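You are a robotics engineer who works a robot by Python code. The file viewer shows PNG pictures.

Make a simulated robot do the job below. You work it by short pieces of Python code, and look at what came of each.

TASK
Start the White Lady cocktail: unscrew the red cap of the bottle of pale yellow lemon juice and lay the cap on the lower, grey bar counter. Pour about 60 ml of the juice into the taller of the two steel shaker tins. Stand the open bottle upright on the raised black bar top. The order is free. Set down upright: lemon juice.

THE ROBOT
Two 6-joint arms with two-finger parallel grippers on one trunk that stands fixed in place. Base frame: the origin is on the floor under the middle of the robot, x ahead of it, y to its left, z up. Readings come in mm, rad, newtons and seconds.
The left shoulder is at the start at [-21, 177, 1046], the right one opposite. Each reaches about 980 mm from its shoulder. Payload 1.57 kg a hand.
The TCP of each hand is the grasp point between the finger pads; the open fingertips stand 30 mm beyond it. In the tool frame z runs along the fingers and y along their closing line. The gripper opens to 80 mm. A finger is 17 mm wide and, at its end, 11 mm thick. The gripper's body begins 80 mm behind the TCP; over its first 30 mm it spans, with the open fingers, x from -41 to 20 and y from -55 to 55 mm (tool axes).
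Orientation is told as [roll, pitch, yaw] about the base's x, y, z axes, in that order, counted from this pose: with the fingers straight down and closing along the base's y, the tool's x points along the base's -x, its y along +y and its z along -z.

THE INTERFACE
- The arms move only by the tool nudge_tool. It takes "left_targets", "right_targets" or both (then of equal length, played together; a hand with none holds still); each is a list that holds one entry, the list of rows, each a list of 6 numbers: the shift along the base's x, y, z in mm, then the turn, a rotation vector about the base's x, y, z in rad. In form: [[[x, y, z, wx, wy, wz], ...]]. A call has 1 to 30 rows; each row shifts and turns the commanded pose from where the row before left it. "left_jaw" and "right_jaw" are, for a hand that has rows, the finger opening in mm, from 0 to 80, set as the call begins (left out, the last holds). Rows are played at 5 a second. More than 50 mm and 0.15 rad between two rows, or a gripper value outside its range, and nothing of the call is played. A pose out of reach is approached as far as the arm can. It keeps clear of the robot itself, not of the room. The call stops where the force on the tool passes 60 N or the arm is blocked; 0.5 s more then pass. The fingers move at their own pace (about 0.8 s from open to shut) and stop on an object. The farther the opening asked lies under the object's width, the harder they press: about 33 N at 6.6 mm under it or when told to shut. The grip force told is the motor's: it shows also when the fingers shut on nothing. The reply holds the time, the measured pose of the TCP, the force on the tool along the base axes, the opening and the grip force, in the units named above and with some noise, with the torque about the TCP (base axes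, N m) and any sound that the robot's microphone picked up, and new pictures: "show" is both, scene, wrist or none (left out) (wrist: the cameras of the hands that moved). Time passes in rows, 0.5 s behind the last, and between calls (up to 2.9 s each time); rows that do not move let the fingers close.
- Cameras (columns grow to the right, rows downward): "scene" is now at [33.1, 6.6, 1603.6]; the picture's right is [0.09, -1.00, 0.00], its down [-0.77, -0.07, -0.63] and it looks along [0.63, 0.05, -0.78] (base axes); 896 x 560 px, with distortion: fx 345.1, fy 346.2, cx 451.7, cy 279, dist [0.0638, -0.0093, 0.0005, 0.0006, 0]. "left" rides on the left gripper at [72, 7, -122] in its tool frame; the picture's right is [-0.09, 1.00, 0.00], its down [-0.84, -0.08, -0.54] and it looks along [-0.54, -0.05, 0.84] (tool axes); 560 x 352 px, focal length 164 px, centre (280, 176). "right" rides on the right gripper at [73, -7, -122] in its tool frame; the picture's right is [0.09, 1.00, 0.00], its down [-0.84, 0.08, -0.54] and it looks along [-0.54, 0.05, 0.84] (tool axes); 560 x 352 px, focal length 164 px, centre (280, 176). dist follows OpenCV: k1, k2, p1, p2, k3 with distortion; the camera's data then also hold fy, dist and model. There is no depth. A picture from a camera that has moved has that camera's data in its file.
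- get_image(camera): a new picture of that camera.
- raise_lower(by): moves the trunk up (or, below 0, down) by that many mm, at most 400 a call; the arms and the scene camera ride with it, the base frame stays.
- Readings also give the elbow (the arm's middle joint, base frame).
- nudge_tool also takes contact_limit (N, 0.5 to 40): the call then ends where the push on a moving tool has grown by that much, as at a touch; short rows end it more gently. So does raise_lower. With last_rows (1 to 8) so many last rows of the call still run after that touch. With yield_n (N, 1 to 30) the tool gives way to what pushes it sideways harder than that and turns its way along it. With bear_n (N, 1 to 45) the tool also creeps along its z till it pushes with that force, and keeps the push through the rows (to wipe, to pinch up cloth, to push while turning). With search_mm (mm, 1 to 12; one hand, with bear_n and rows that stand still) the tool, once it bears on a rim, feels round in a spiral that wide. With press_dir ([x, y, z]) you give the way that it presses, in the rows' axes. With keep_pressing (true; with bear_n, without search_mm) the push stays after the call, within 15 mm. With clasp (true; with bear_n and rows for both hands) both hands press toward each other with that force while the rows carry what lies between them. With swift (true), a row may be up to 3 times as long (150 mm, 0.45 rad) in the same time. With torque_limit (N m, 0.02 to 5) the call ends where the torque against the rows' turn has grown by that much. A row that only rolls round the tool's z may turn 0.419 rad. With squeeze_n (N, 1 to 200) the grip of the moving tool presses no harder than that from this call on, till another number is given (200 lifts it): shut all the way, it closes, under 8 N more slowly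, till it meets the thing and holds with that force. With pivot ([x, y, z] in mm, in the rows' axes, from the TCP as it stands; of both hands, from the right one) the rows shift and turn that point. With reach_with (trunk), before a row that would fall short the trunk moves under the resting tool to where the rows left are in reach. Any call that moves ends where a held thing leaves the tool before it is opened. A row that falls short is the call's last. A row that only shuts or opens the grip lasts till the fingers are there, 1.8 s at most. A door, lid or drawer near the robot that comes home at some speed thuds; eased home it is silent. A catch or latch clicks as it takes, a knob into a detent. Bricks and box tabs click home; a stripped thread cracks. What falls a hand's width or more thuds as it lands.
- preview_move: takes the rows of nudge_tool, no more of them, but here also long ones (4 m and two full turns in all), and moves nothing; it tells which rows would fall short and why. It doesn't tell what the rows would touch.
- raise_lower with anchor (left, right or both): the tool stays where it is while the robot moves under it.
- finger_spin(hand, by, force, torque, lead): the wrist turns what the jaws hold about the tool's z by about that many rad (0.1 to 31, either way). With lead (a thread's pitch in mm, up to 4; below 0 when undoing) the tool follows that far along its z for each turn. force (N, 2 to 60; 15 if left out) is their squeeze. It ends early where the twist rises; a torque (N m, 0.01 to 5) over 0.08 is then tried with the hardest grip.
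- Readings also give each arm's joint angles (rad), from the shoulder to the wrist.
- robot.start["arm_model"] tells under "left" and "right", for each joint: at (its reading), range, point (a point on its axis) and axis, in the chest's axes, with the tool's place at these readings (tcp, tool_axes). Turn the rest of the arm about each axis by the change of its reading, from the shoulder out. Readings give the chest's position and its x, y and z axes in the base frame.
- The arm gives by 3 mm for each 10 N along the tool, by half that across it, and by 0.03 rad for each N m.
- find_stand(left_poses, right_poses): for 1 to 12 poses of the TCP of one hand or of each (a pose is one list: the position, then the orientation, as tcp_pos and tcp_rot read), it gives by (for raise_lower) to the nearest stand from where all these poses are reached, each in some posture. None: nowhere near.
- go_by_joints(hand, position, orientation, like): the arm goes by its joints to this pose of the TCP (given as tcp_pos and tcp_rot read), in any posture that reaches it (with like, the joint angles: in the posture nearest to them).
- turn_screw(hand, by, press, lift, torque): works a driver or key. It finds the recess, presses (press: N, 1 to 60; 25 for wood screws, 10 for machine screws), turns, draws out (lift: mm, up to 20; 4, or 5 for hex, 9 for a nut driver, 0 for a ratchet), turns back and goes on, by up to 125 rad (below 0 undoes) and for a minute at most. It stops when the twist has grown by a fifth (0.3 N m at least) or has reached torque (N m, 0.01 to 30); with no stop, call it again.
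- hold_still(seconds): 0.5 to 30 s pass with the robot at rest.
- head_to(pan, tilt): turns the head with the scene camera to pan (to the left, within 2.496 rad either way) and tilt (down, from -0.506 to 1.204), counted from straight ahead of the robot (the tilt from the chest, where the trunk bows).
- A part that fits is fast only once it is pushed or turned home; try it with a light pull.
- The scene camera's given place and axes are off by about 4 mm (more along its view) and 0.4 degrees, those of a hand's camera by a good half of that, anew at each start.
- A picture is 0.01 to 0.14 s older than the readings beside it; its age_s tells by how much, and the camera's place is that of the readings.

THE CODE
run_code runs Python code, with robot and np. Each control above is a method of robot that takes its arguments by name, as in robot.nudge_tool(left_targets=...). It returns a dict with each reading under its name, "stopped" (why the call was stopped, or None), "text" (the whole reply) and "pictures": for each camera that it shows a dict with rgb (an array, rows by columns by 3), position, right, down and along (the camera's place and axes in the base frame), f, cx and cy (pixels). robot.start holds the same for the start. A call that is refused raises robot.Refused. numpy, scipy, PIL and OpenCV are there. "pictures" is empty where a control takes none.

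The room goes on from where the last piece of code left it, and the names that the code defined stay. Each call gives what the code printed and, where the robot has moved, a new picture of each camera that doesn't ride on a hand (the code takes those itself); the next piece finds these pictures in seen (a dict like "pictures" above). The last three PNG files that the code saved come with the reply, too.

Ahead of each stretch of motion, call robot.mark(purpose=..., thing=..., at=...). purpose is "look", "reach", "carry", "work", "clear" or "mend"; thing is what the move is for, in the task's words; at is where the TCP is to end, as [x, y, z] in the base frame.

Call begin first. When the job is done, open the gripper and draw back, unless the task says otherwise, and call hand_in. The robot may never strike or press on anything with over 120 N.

Request:
begin()

```text
The code runs in /workdir/runs/start0.
time_s: 0.0
left_tcp_pos: [282.5, 302.6, 1369.0]
left_tcp_rot: [0.0, 0.0, 0.0]
left_force: [0.1, -0.2, 0.3]
left_wrist_torque: [0.0, -0.01, 0.02]
left_opening: 79.8
left_grip_force: 0.1
left_joint angles: [0.443, -0.098, 0.0, 0.792, 0.031, 1.504, -0.443]
left_elbow: [-25.9, 161.7, 1386.4]
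right_tcp_pos: [285.2, 32.7, 1403.7]
right_tcp_rot: [0.001, 0.001, 0.002]
right_force: [0.4, 0.0, -0.7]
right_wrist_torque: [0.0, -0.01, 0.0]
right_opening: 80.1
right_grip_force: 0.1
right_joint angles: [-0.672, 0.168, 0.0, 0.595, -0.044, 1.513, 0.672]
right_elbow: [49.9, -140.7, 1380.0]
trunk travel left (down, up): [-325.0, 3.0]
chest position: [-50.2, 0.1, 1047.5]
chest axes: [[0.9973, 0.0004, -0.0728], [-0.0004, 1.0, 0.0], [0.0728, 0.0, 0.9973]]
head pan, tilt: [0.086, 0.89]
at 0 s; pictures: scene
```

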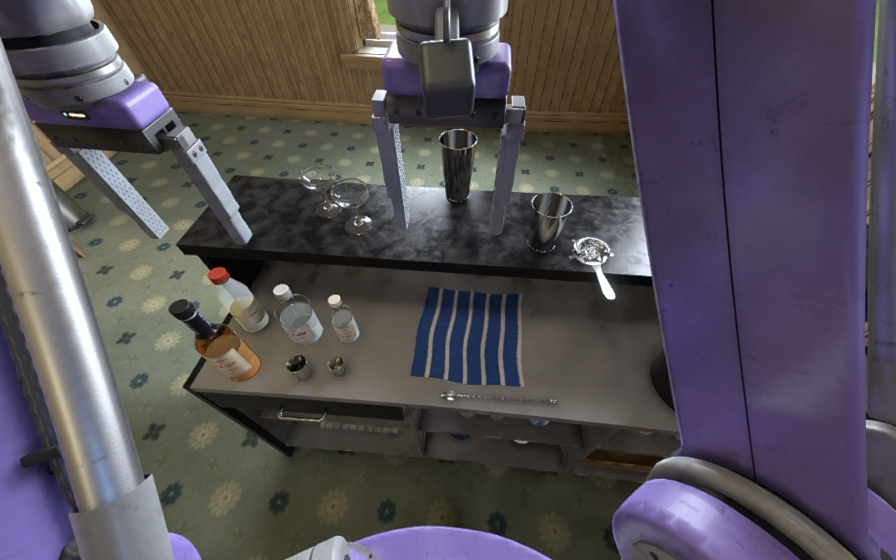

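```python
import numpy as np, cv2, json
from PIL import Image
s=robot.start
for k,v in s.items():
    if k not in('pictures','text'): print(k, v)
p=s['pictures']['scene']
print({k:v for k,v in p.items() if k!='rgb'})
P0={}
for c in ['scene','left','right']:
    r=robot.get_image(camera=c)
    P0[c]=r['pictures'][c]
    print(c,{k:v for k,v in P0[c].items() if k!='rgb'})
def up(p,name,box=None,sc=2):
    im=Image.fromarray(p['rgb'] if isinstance(p,dict) else p)
    if box: im=im.crop(box)
    im=im.resize((int(im.width*sc),int(im.height*sc)),Image.LANCZOS); im.save(name)
up(P0['scene'],'s.png',sc=2)
up(P0['left'],'l.png',sc=2.5)
up(P0['right'],'r.png',sc=2.5)
```

```text
stopped None
time_s 0.0
left_tcp_pos [282.5, 302.6, 1369.0]
left_tcp_rot [0.0, 0.0, 0.0]
left_force [0.1, -0.2, 0.3]
left_wrist_torque [0.0, -0.01, 0.02]
left_opening 79.8
left_grip_force 0.1
left_joint angles [0.443, -0.098, 0.0, 0.792, 0.031, 1.504, -0.443]
left_elbow [-25.9, 161.7, 1386.4]
right_tcp_pos [285.2, 32.7, 1403.7]
right_tcp_rot [0.001, 0.001, 0.002]
right_force [0.4, 0.0, -0.7]
right_wrist_torque [0.0, -0.01, 0.0]
right_opening 80.1
right_grip_force 0.1
right_joint angles [-0.672, 0.168, 0.0, 0.595, -0.044, 1.513, 0.672]
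right_elbow [49.9, -140.7, 1380.0]
trunk travel left (down, up) [-325.0, 3.0]
chest position [-50.2, 0.1, 1047.5]
chest axes [[0.9973, 0.0004, -0.0728], [-0.0004, 1.0, 0.0], [0.0728, 0.0, 0.9973]]
head pan, tilt [0.086, 0.89]
arm_model {'left': {'at': [0.44314, -0.09844, 0.0, 0.79255, 0.03124, 1.50482, -0.44384], 'range': [[-2.25147, 2.25147], [-0.90757, 1.46608], [0.0, 0.0], [0.48869, 2.9147], [-2.86234, 2.86234], [-2.00713, 2.00713], [-3.00197, 3.00197]], 'point': [[30.0, 176.6, -161.9], [30.0, 176.6, 0.0], [20.9, 172.2, 102.5], [-0.4, 162.1, 341.5], [203.4, 258.9, 563.9], [293.7, 301.7, 563.9], [298.5, 301.7, 499.1]], 'axis': [[0.0, 0.0, 1.0], [0.0, 0.0, 0.0], [0.0, 0.0, 0.0], [0.0, 0.0, 0.0], [-0.9034, -0.4288, 0.0], [-0.4286, 0.903, -0.0312], [-0.0728, -0.0001, 0.9974]], 'slides': [False, False, False, False, False, False, False], 'tcp': [309.8, 301.7, 344.5], 'tool_axes': [[-0.9974, -0.0004, -0.0728], [-0.0004, 1.0, 0.0], [0.0728, 0.0001, -0.9974]]}, 'right': {'at': [-0.6716, 0.16808, 0.0, 0.59463, -0.04363, 1.5125, 0.67178], 'range': [[-2.25147, 2.25147], [-0.90757, 1.46608], [0.0, 0.0], [0.48869, 2.9147], [-2.86234, 2.86234], [-2.00713, 2.00713], [-3.00197, 3.00197]], 'point': [[30.0, -176.6, -161.9], [30.0, -176.6, 0.0], [43.5, -165.8, 101.5], [75.0, -140.8, 338.4], [213.9, -30.4, 600.8], [292.2, 31.8, 600.8], [296.9, 32.0, 535.9]], 'axis': [[0.0, 0.0, -1.0], [0.0, 0.0, 0.0], [0.0, 0.0, 0.0], [0.0, 0.0, 0.0], [0.7829, 0.6222, 0.0], [-0.6216, 0.7821, -0.0435], [0.0726, 0.0022, -0.9974]], 'slides': [False, False, False, False, False, False, False], 'tcp': [308.2, 32.3, 381.3], 'tool_axes': [[-0.9974, -0.001, -0.0726], [-0.0012, 1.0, 0.0021], [0.0726, 0.0022, -0.9974]]}}
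{'position': array([  33.1,    6.6, 1603.6]), 'right': array([ 0.0863, -0.9963,  0.    ]), 'down': array([-0.7742, -0.0671, -0.6293]), 'along': array([ 0.627 ,  0.0543, -0.7771]), 'f': 345.1, 'cx': 451.7, 'cy': 279.0, 'fy': 346.2, 'dist': array([ 0.0638, -0.0093,  0.0005,  0.0006,  0.    ]), 'model': 'radial', 'age_s': 0.127}
scene {'position': array([  33.1,    6.6, 1603.6]), 'right': array([ 0.0863, -0.9963,  0.    ]), 'down': array([-0.7742, -0.0671, -0.6293]), 'along': array([ 0.627 ,  0.0543, -0.7771]), 'f': 345.1, 'cx': 451.7, 'cy': 279.0, 'fy': 346.2, 'dist': array([ 0.0638, -0.0093,  0.0005,  0.0006,  0.    ]), 'model': 'radial', 'age_s': 0.127}
left {'position': array([ 210.3,  308.6, 1489.7]), 'right': array([ 9.190e-02,  9.957e-01, -1.000e-04]), 'down': array([ 0.8366, -0.0772,  0.5422]), 'along': array([ 0.5399, -0.0499, -0.8403]), 'f': 163.5, 'cx': 280.0, 'cy': 176.0, 'age_s': 0.123}
right {'position': array([ 212.2,   26. , 1528.4]), 'right': array([-0.0928,  0.9957,  0.0037]), 'down': array([0.8373, 0.076 , 0.5414]), 'along': array([ 0.5387,  0.0533, -0.8408]), 'f': 163.5, 'cx': 280.0, 'cy': 176.0, 'age_s': 0.118}
at 0 s; pictures: s.png, l.png, r.png
```

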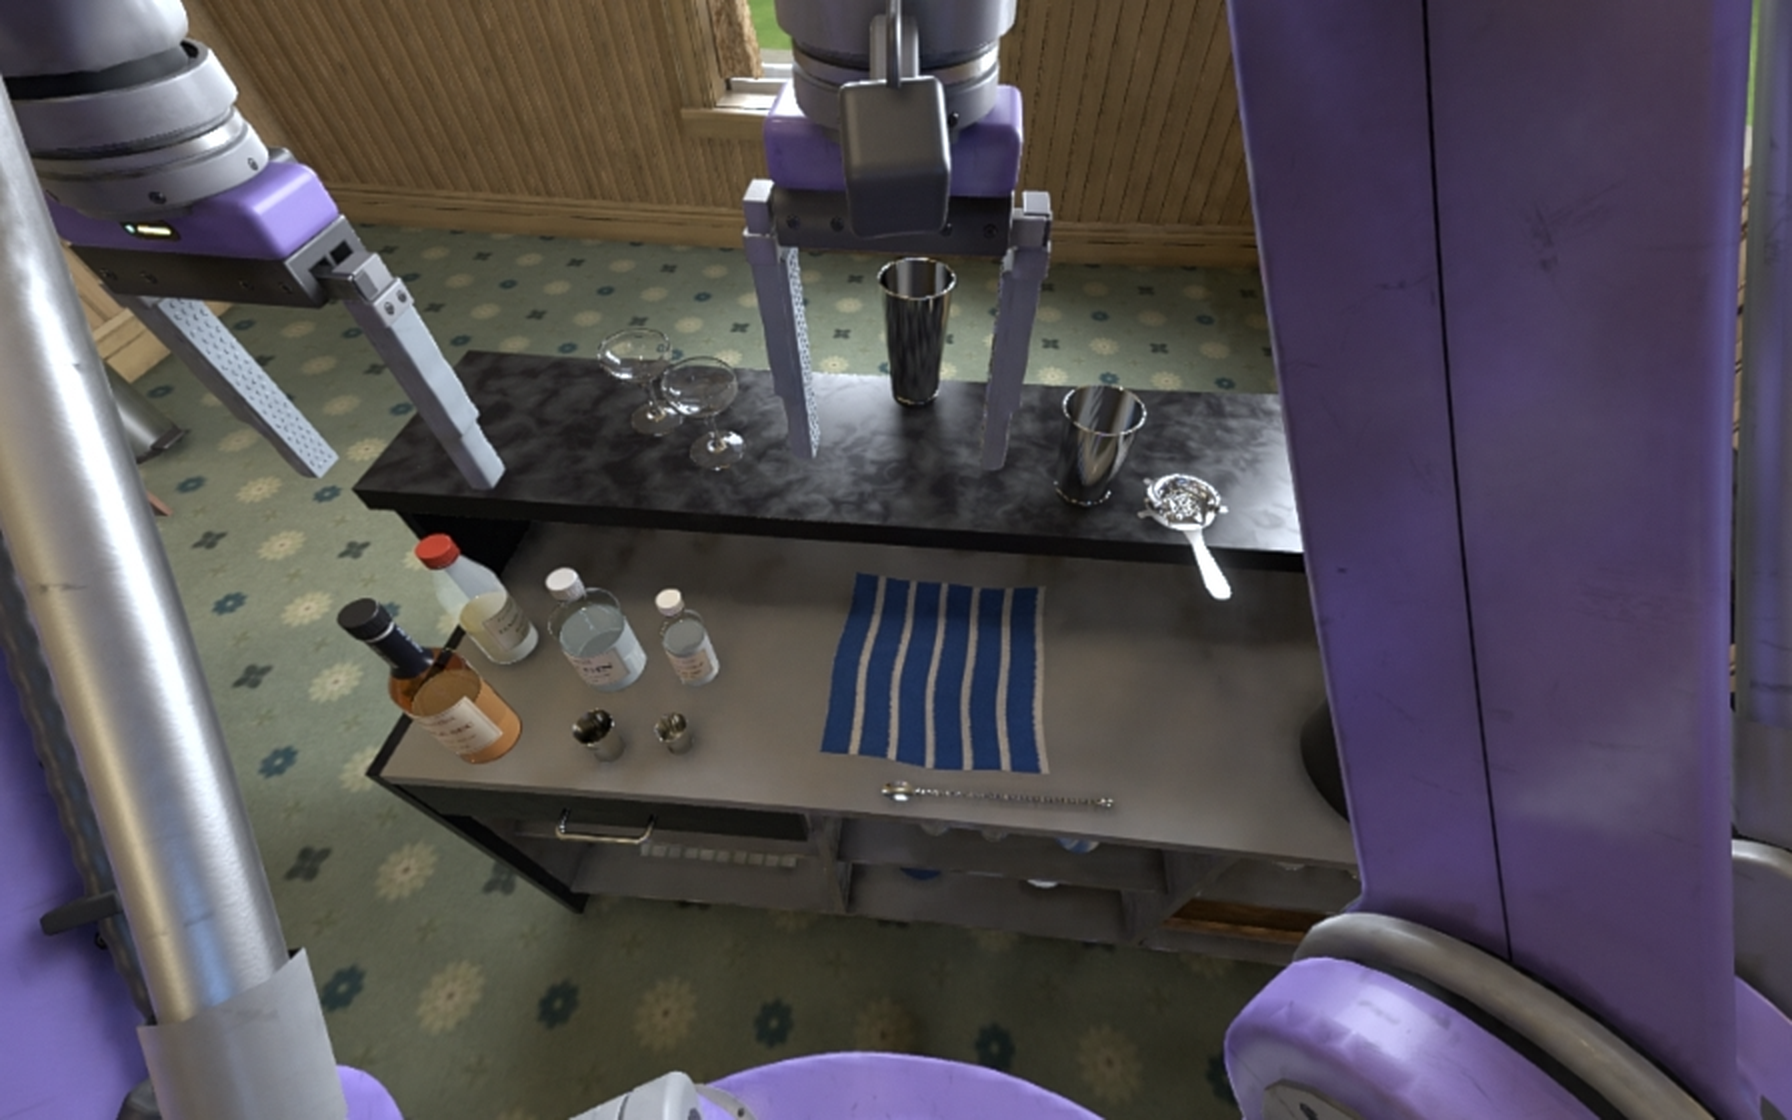

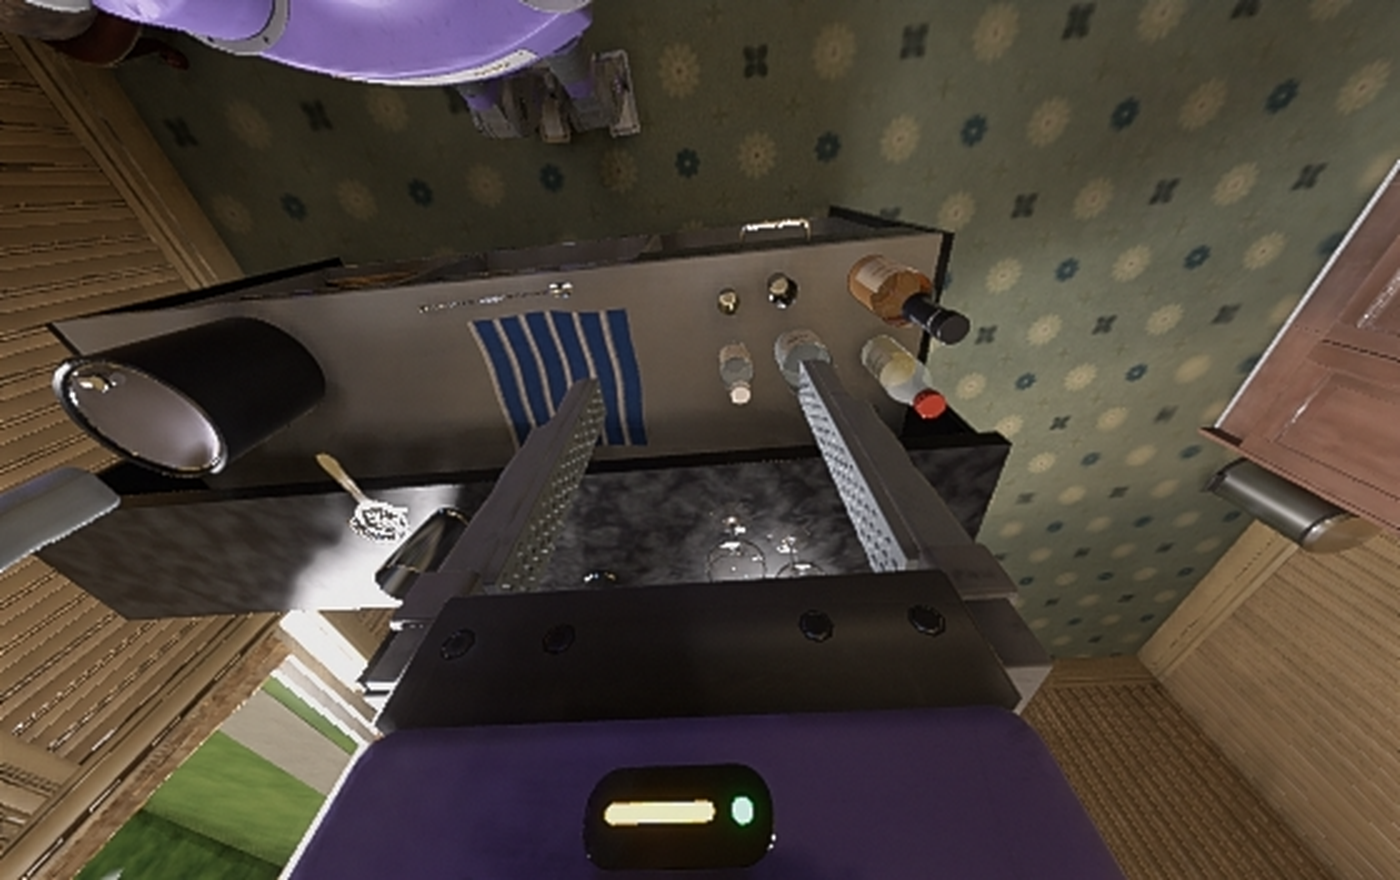

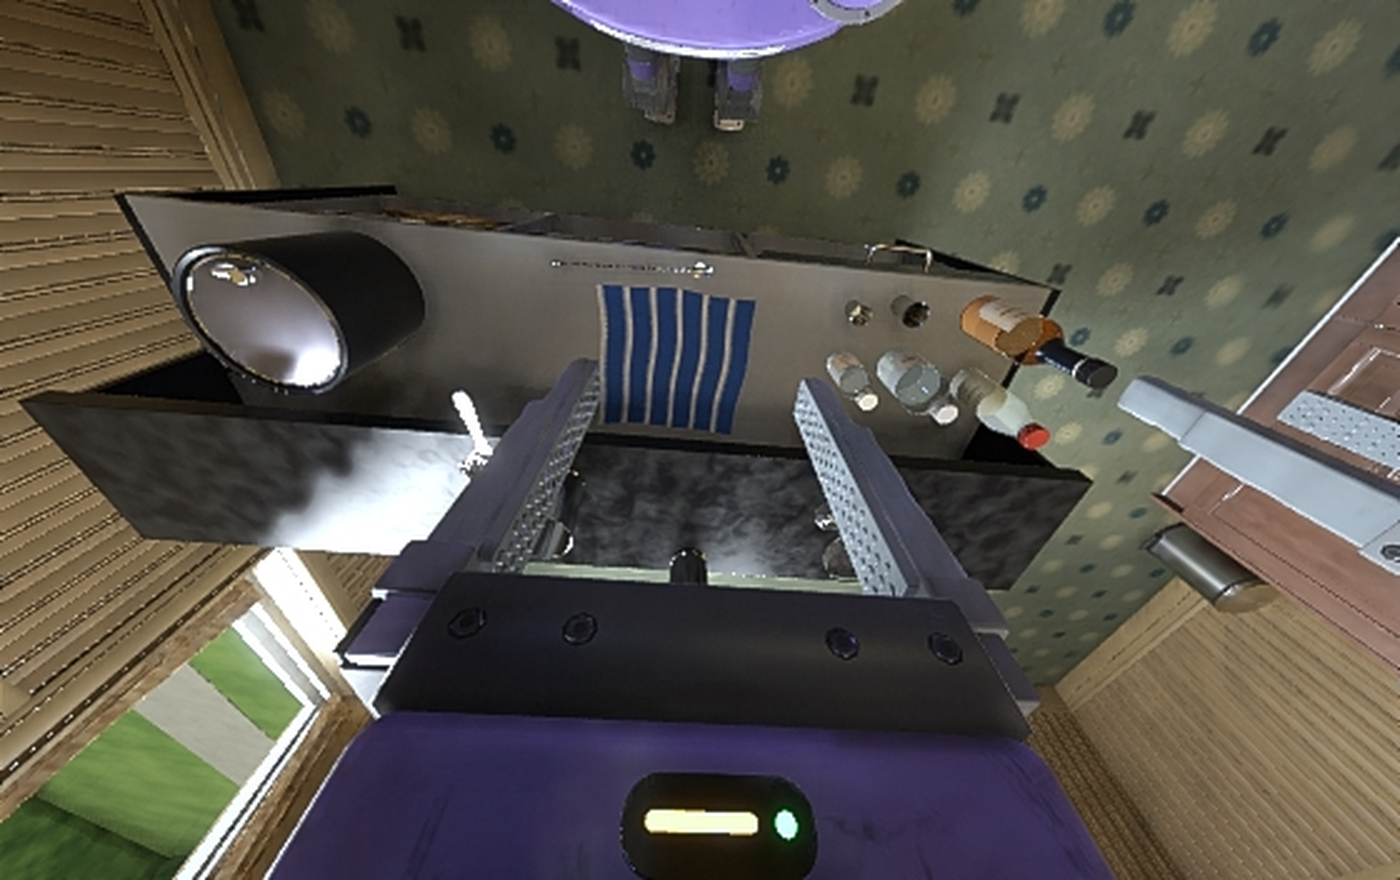

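```python
from PIL import ImageDraw
def grab(c,n=4):
    ims=[]
    for i in range(n):
        p=robot.get_image(camera=c)['pictures'][c]; ims.append(p['rgb'].astype(float))
    p=dict(p); p['rgb']=np.mean(ims,0).round().astype(np.uint8); return p
def ray(p,u,v):
    fy=p.get('fy',p['f'])
    if 'dist' in p:
        K=np.array([[p['f'],0,p['cx']],[0,fy,p['cy']],[0,0,1]])
        x,y=cv2.undistortPoints(np.array([[[u,v]]],float),K,np.array(p['dist'],float))[0,0]
    else: x=(u-p['cx'])/p['f']; y=(v-p['cy'])/fy
    d=np.array(p['right'])*x+np.array(p['down'])*y+np.array(p['along'])
    return np.array(p['position'],float), d/np.linalg.norm(d)
def proj(p,X):
    X=np.atleast_2d(np.array(X,float))-p['position']
    z=X@p['along']; x=X@p['right']/z; y=X@p['down']/z
    if 'dist' in p:
        k1,k2,p1,p2,k3=p['dist']; r2=x*x+y*y; f=1+k1*r2+k2*r2**2+k3*r2**3
        x,y=x*f+2*p1*x*y+p2*(r2+2*x*x), y*f+p1*(r2+2*y*y)+2*p2*x*y
    return np.stack([p['cx']+p['f']*x,p['cy']+p.get('fy',p['f'])*y],1)
def tri(*obs):
    A=np.zeros((3,3));b=np.zeros(3);R=[]
    for p,u,v in obs:
        o,d=ray(p,u,v);M=np.eye(3)-np.outer(d,d);A+=M;b+=M@o;R.append((o,M))
    X=np.linalg.solve(A,b)
    return X.round(1),[round(float(np.linalg.norm(M@(X-o))),1) for o,M in R]
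def onz(p,u,v,z):
    o,d=ray(p,u,v); return (o+d*(z-o[2])/d[2]).round(1)
def zoom(p,name,box,sc=6,step=10,lines=None,gamma=1.0):
    a=p['rgb']
    if gamma!=1: a=(255*(a/255.)**gamma).astype(np.uint8)
    im=Image.fromarray(a).crop(box); im=im.resize((im.width*sc,im.height*sc),Image.BICUBIC)
    d=ImageDraw.Draw(im)
    for u in range((box[0]//step+1)*step,box[2],step):
        x=(u-box[0]+.5)*sc; d.line([x,0,x,8],fill='yellow'); d.text((x+2,8),str(u),fill='yellow')
        for v in range((box[1]//step+1)*step,box[3],step):
            y=(v-box[1]+.5)*sc; d.ellipse([x-1,y-1,x+1,y+1],fill='cyan')
    for v in range((box[1]//step+1)*step,box[3],step):
        y=(v-box[1]+.5)*sc; d.line([0,y,8,y],fill='yellow'); d.text((10,y-5),str(v),fill='yellow')
    for L in lines or []:
        q=proj(p,L); q=(q-np.array(box[:2])+.5)*sc
        d.line([tuple(t) for t in q],fill='lime',width=1)
    im.save(name)
P0={c:grab(c) for c in ['scene','left','right']}
zoom(P0['scene'],'s.png',(160,230,380,400),6)
zoom(P0['left'],'l.png',(275,75,415,190),9)
zoom(P0['right'],'r.png',(320,95,460,210),9)
```

```text
at 0 s; pictures: s.png, l.png, r.png
```

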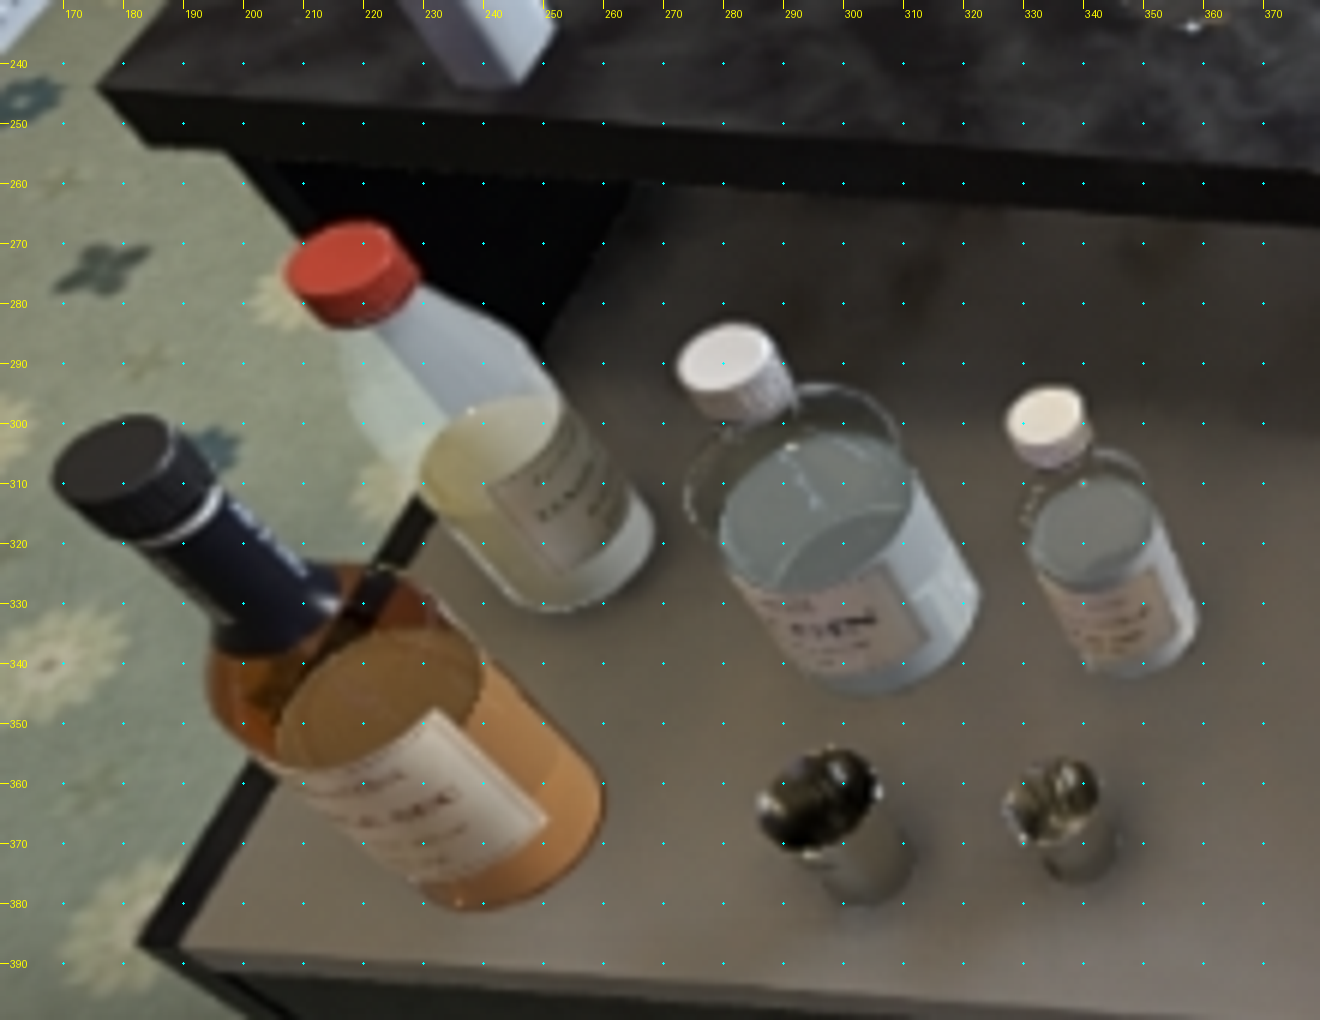

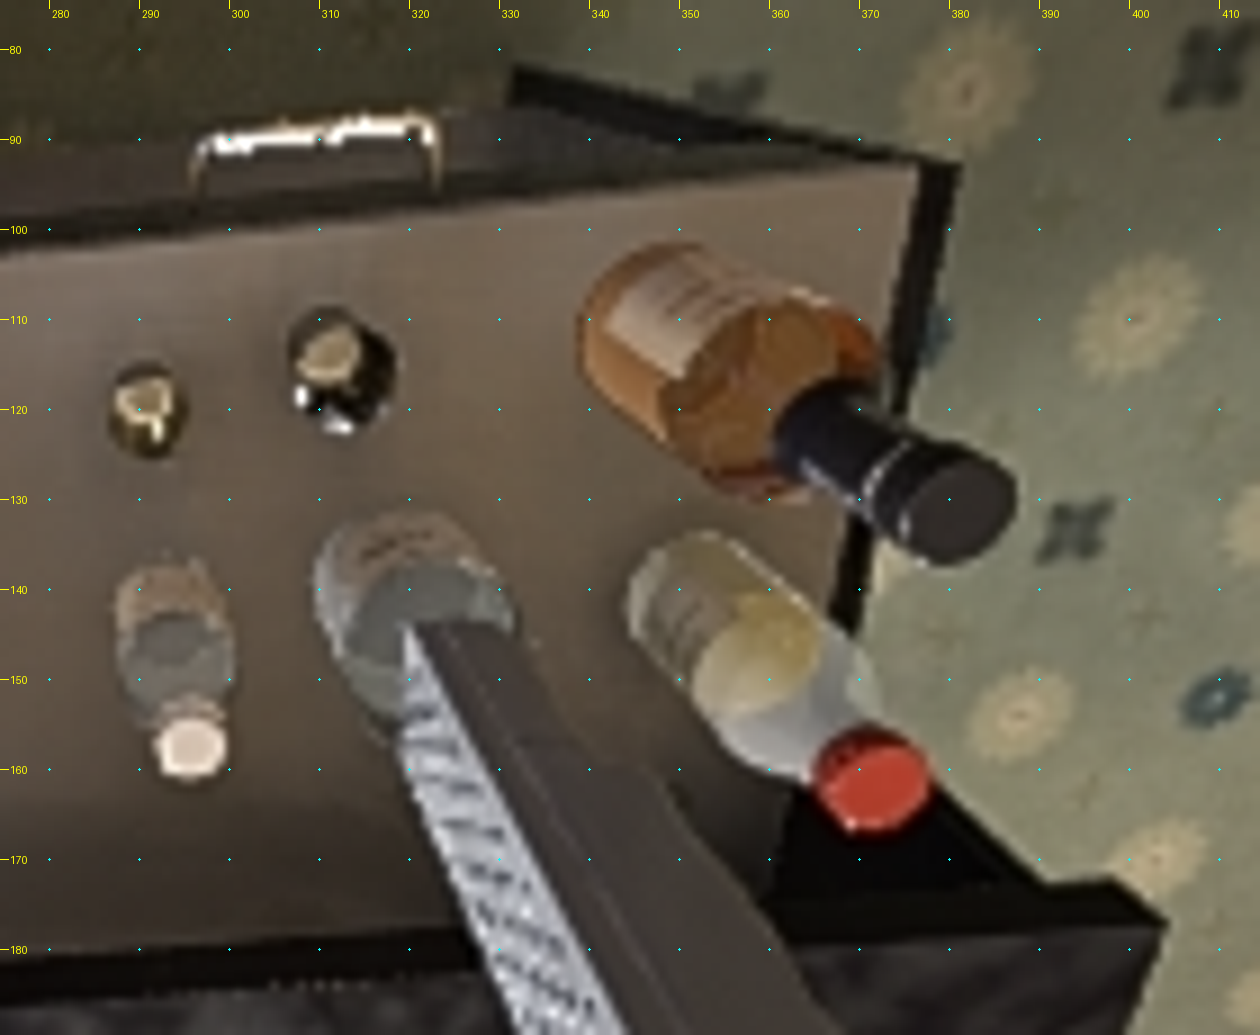

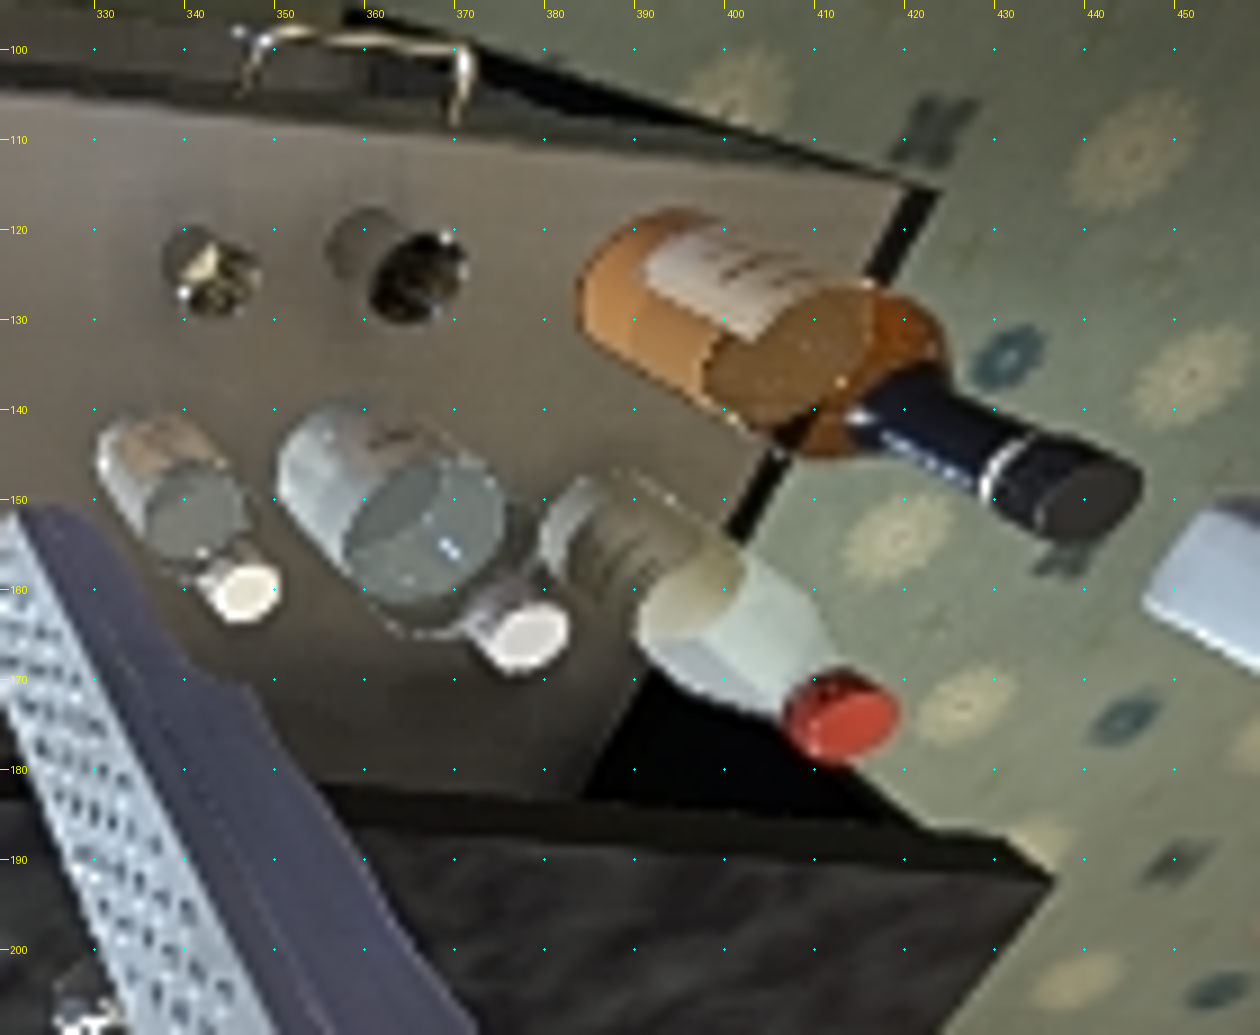

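```python
S,L,R=P0['scene'],P0['left'],P0['right']
pts={'redcap':[(S,216.2,272.6),(L,371.8,162),(R,413.7,174.8)],
'blackcap':[(S,178.3,306.3),(L,381.3,131.2),(R,440.6,149.7)],
'gincap':[(S,280.5,289),(R,378,165.3)],
'smallcap':[(S,333.8,299.2),(L,295.8,157.5),(R,346.7,160.3)],
'bartop NL':[(S,175.5,244),(L,404,177),(R,436.8,192.4)],
'counter NL':[(S,189,387.5),(L,376.6,93),(R,420,115.3)],
'counter NL out':[(S,182,387),(L,381.5,92.7),(R,424.3,115.6)],
'jig1':[(S,296,362.7),(L,312.7,116.5),(R,366,125.3)],
'jig2':[(S,335,363),(L,291,120.7),(R,343.7,125.8)],
'juice':[(S,241,304.5),(L,358.5,147),(R,396.4,161)],
}
for k,o in pts.items(): print(k,*tri(*o))
zoom(S,'s.png',(400,110,640,310),5)
zoom(L,'l.png',(120,100,340,250),6)
zoom(R,'r.png',(160,90,360,250),6)
```

```text
redcap [526.3 619.2 952.7] [3.4, 2.1, 1.6]
blackcap [ 385.7  585.1 1020.5] [4.1, 2.6, 1.8]
gincap [492.3 447.6 955.8] [0.9, 0.9]
smallcap [508.8 343.7 900.5] [2.5, 1.8, 0.9]
bartop NL [586.8 736.6 979.2] [3.7, 2.4, 1.4]
counter NL [326.7 697.4 734.4] [3.3, 2.7, 1.1]
counter NL out [326.7 716.3 735.1] [4.3, 2.8, 1.9]
jig1 [379.6 424.3 803. ] [3.5, 2.1, 1.6]
jig2 [395.1 337.  781. ] [3.3, 3.0, 0.6]
juice [523.7 621.4 824.7] [3.8, 4.0, 2.8]
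at 0 s; pictures: s.png, l.png, r.png
```

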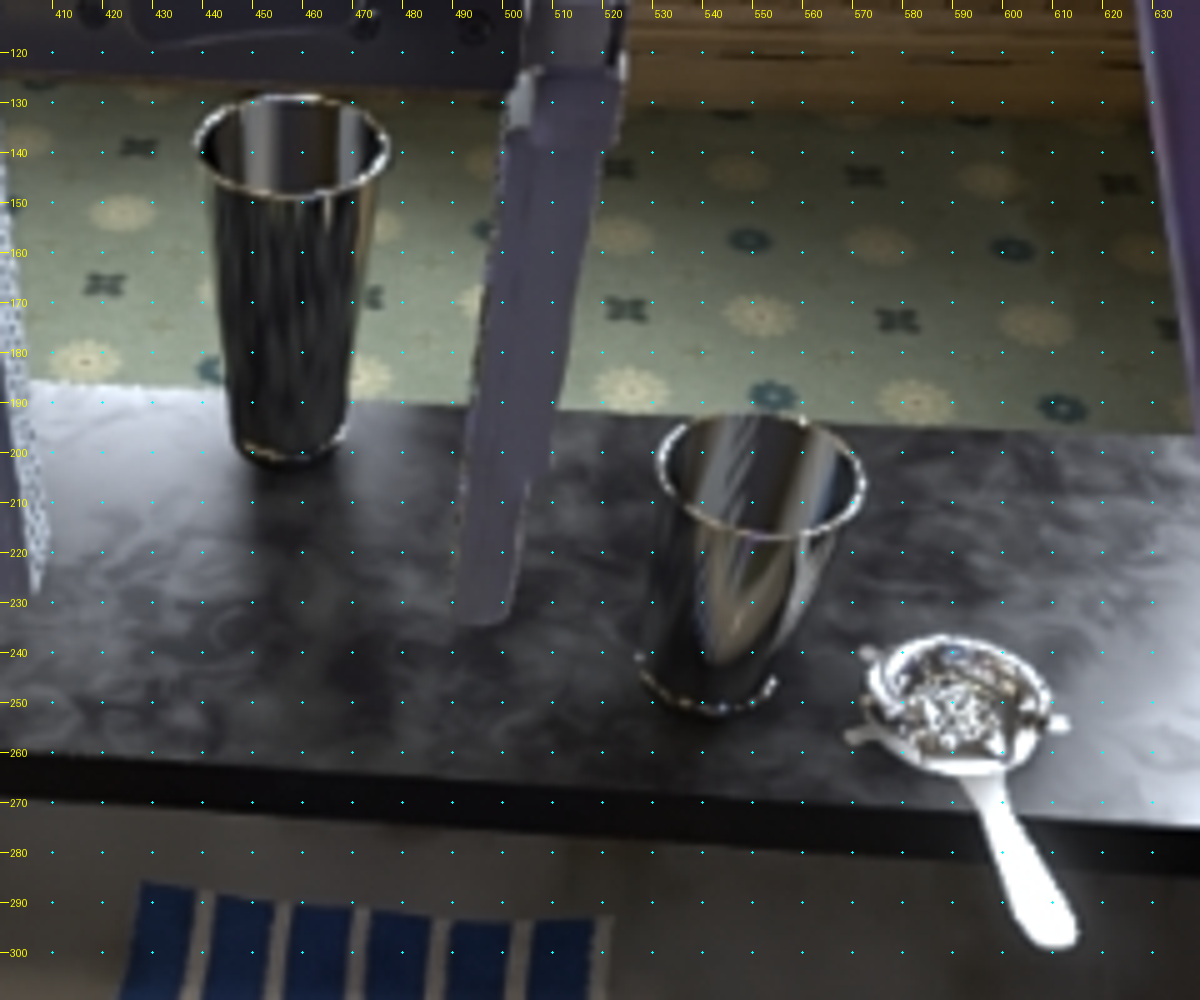

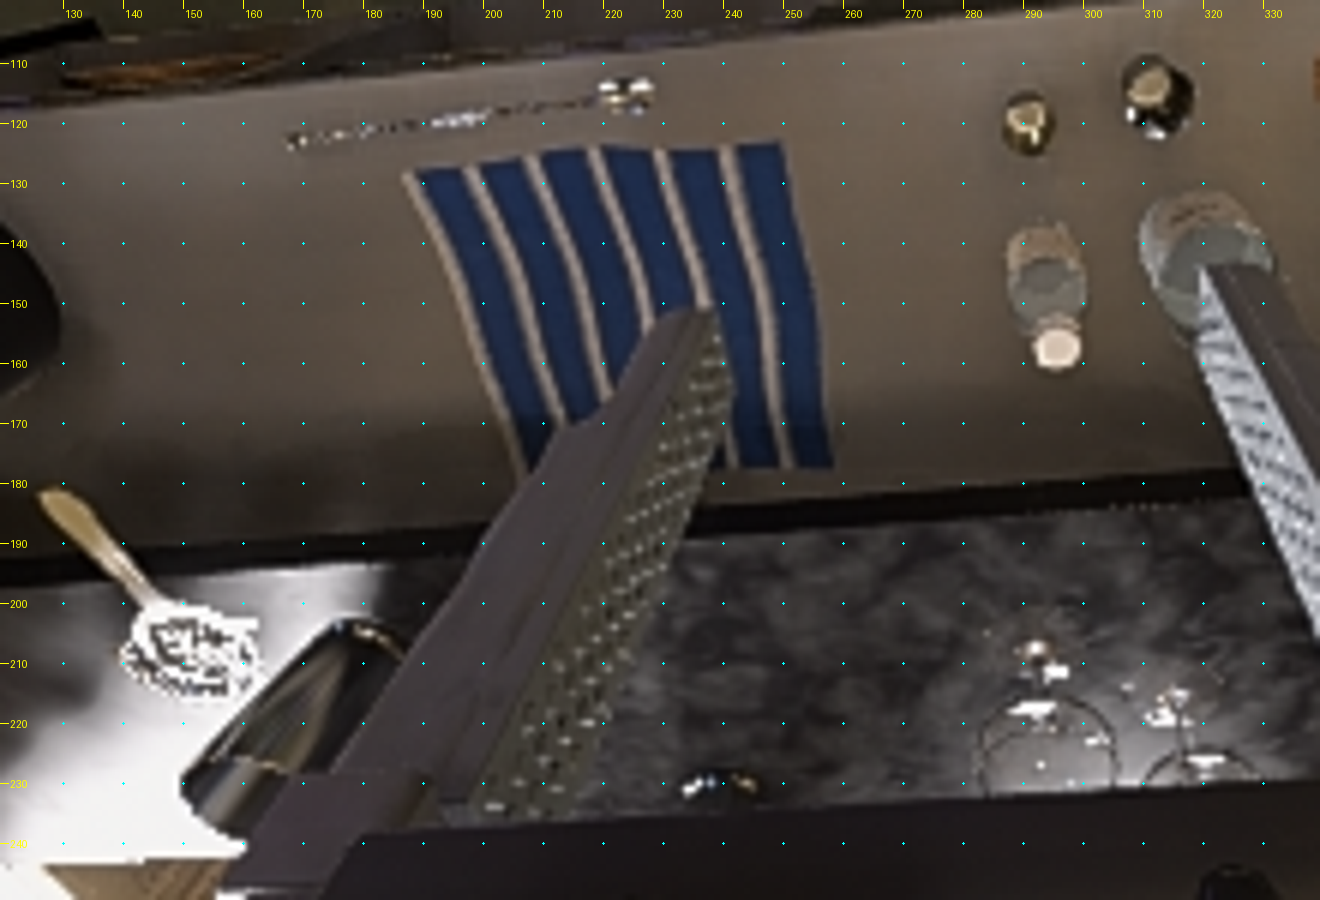

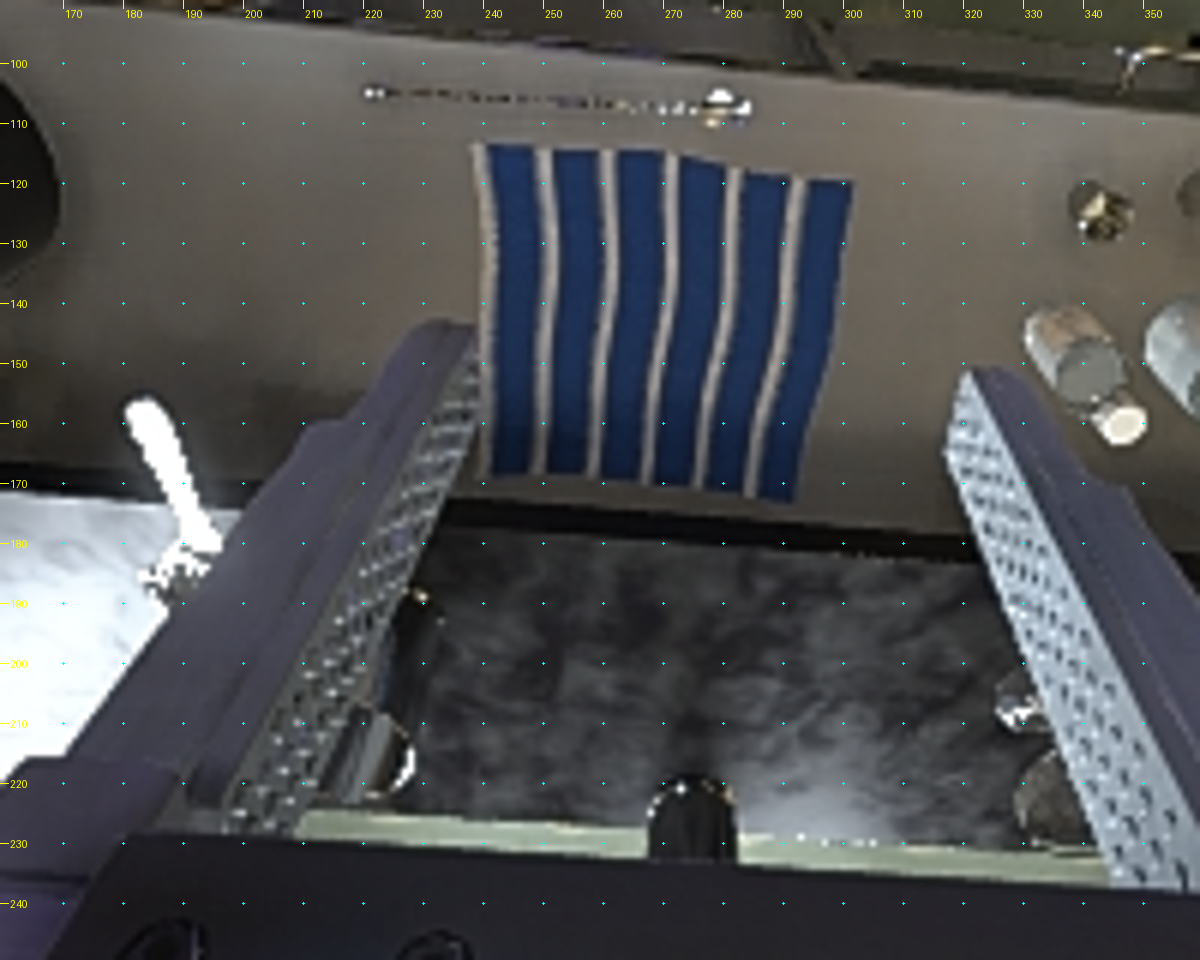

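```python
pts2={'towelFL':[(S,428,286),(L,258.2,177.3),(R,291.6,173)],
'towelNL':[(S,410.3,375.3),(L,249.7,123),(R,301.6,119.7)],
'towelNR':[(S,524.3,386.3),(L,186.3,128.3),(R,238,113.3)],
'spoonend':[(S,555,401),(L,168.5,123),(R,221.5,104.8)],
'strainertip':[(S,611,297),(L,127,182),(R,182.7,156.7)],
}
for k,o in pts2.items(): print(k,*tri(*o))
for z in (970,980,990):
    print(z,'edge',onz(S,175.5,244,z),onz(S,400,260,z),onz(S,640,274.6,z),onz(L,240,189,z),onz(R,280,180.5,z),onz(R,160,171.5,z),'far',onz(S,234,175,z),onz(S,400,185.5,z),onz(S,635,196.5,z))
    print('tall base',onz(S,457.5,194,z),'short base',onz(S,541,242,z),'glass',onz(S,358,225,z),onz(S,328,209,z))
def circ(c,r,n=48):
    t=np.linspace(0,2*np.pi,n); return np.array(c)+np.stack([r*np.cos(t),r*np.sin(t),0*t],1)
for z in (1130,1140,1150,1160,1170): print(z,onz(S,458,139,z),np.linalg.norm(onz(S,438.5,138,z)-onz(S,477.5,140,z)))
for z in (1090,1100,1110,1120): print(z,onz(S,552,204.5,z),np.linalg.norm(onz(S,531,203,z)-onz(S,573,206,z)))
zoom(S,'s.png',(160,150,420,280),5,gamma=.7)
zoom(S,'s2.png',(195,255,285,345),12,gamma=.8)
```

```text
towelFL [697.6 141.1 731.4] [3.3, 2.4, 1.0]
towelNL [400.  150.  728.4] [3.6, 2.0, 2.2]
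towelNR [ 397.7 -149.9  727.4] [2.9, 2.2, 1.5]
spoonend [ 368.  -224.5  723.8] [3.7, 2.9, 1.2]
strainertip [ 511.4 -302.6  982.4] [2.2, 1.6, 1.8]
970 edge [596.5 743.6 970. ] [593.3 183.3 970. ] [ 595.7 -387.6  970. ] [591.  113.3 970. ] [592.   63.5 970. ] [ 591.9 -416.1  970. ] far [888.9 740.3 970. ] [889.8 236.7 970. ] [ 890.9 -444.5  970. ]
tall base [864.7  61.6 970. ] short base [ 685.8 -167.4  970. ] glass [708.1 317.8 970. ] [764.4 416.8 970. ]
980 edge [587.6 731.9 980. ] [584.4 180.5 980. ] [ 586.9 -381.4  980. ] [583.7 117.  980. ] [585.2  62.8 980. ] [ 585.1 -408.2  980. ] far [875.4 728.7 980. ] [876.3 233.1 980. ] [ 877.3 -437.4  980. ]
tall base [851.6  60.7 980. ] short base [ 675.5 -164.6  980. ] glass [697.4 312.9 980. ] [752.9 410.4 980. ]
990 edge [578.7 720.3 990. ] [575.6 177.7 990. ] [ 578.  -375.2  990. ] [576.3 120.8 990. ] [578.4  62.1 990. ] [ 578.3 -400.2  990. ] far [861.9 717.1 990. ] [862.7 229.4 990. ] [ 863.8 -430.3  990. ]
tall base [838.5  59.8 990. ] short base [ 665.2 -161.9  990. ] glass [686.8 308.  990. ] [741.3 403.9 990. ]
1130 [ 879.9   63.7 1130. ] 101.30710735185365
1140 [ 862.    62.5 1140. ] 99.20725779901387
1150 [ 844.1   61.3 1150. ] 97.00623691289134
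1160 [ 826.3   60.1 1160. ] 94.90637491759972
1170 [ 808.4   58.8 1170. ] 92.8065191675671
1090 [ 686.1 -168.  1090. ] 94.07279096529452
1100 [ 673.4 -164.6 1100. ] 92.1703314521544
1110 [ 660.7 -161.2 1110. ] 90.36780400120388
1120 [ 647.9 -157.8 1120. ] 88.56528665340613
at 0 s; pictures: s.png, s2.png
```

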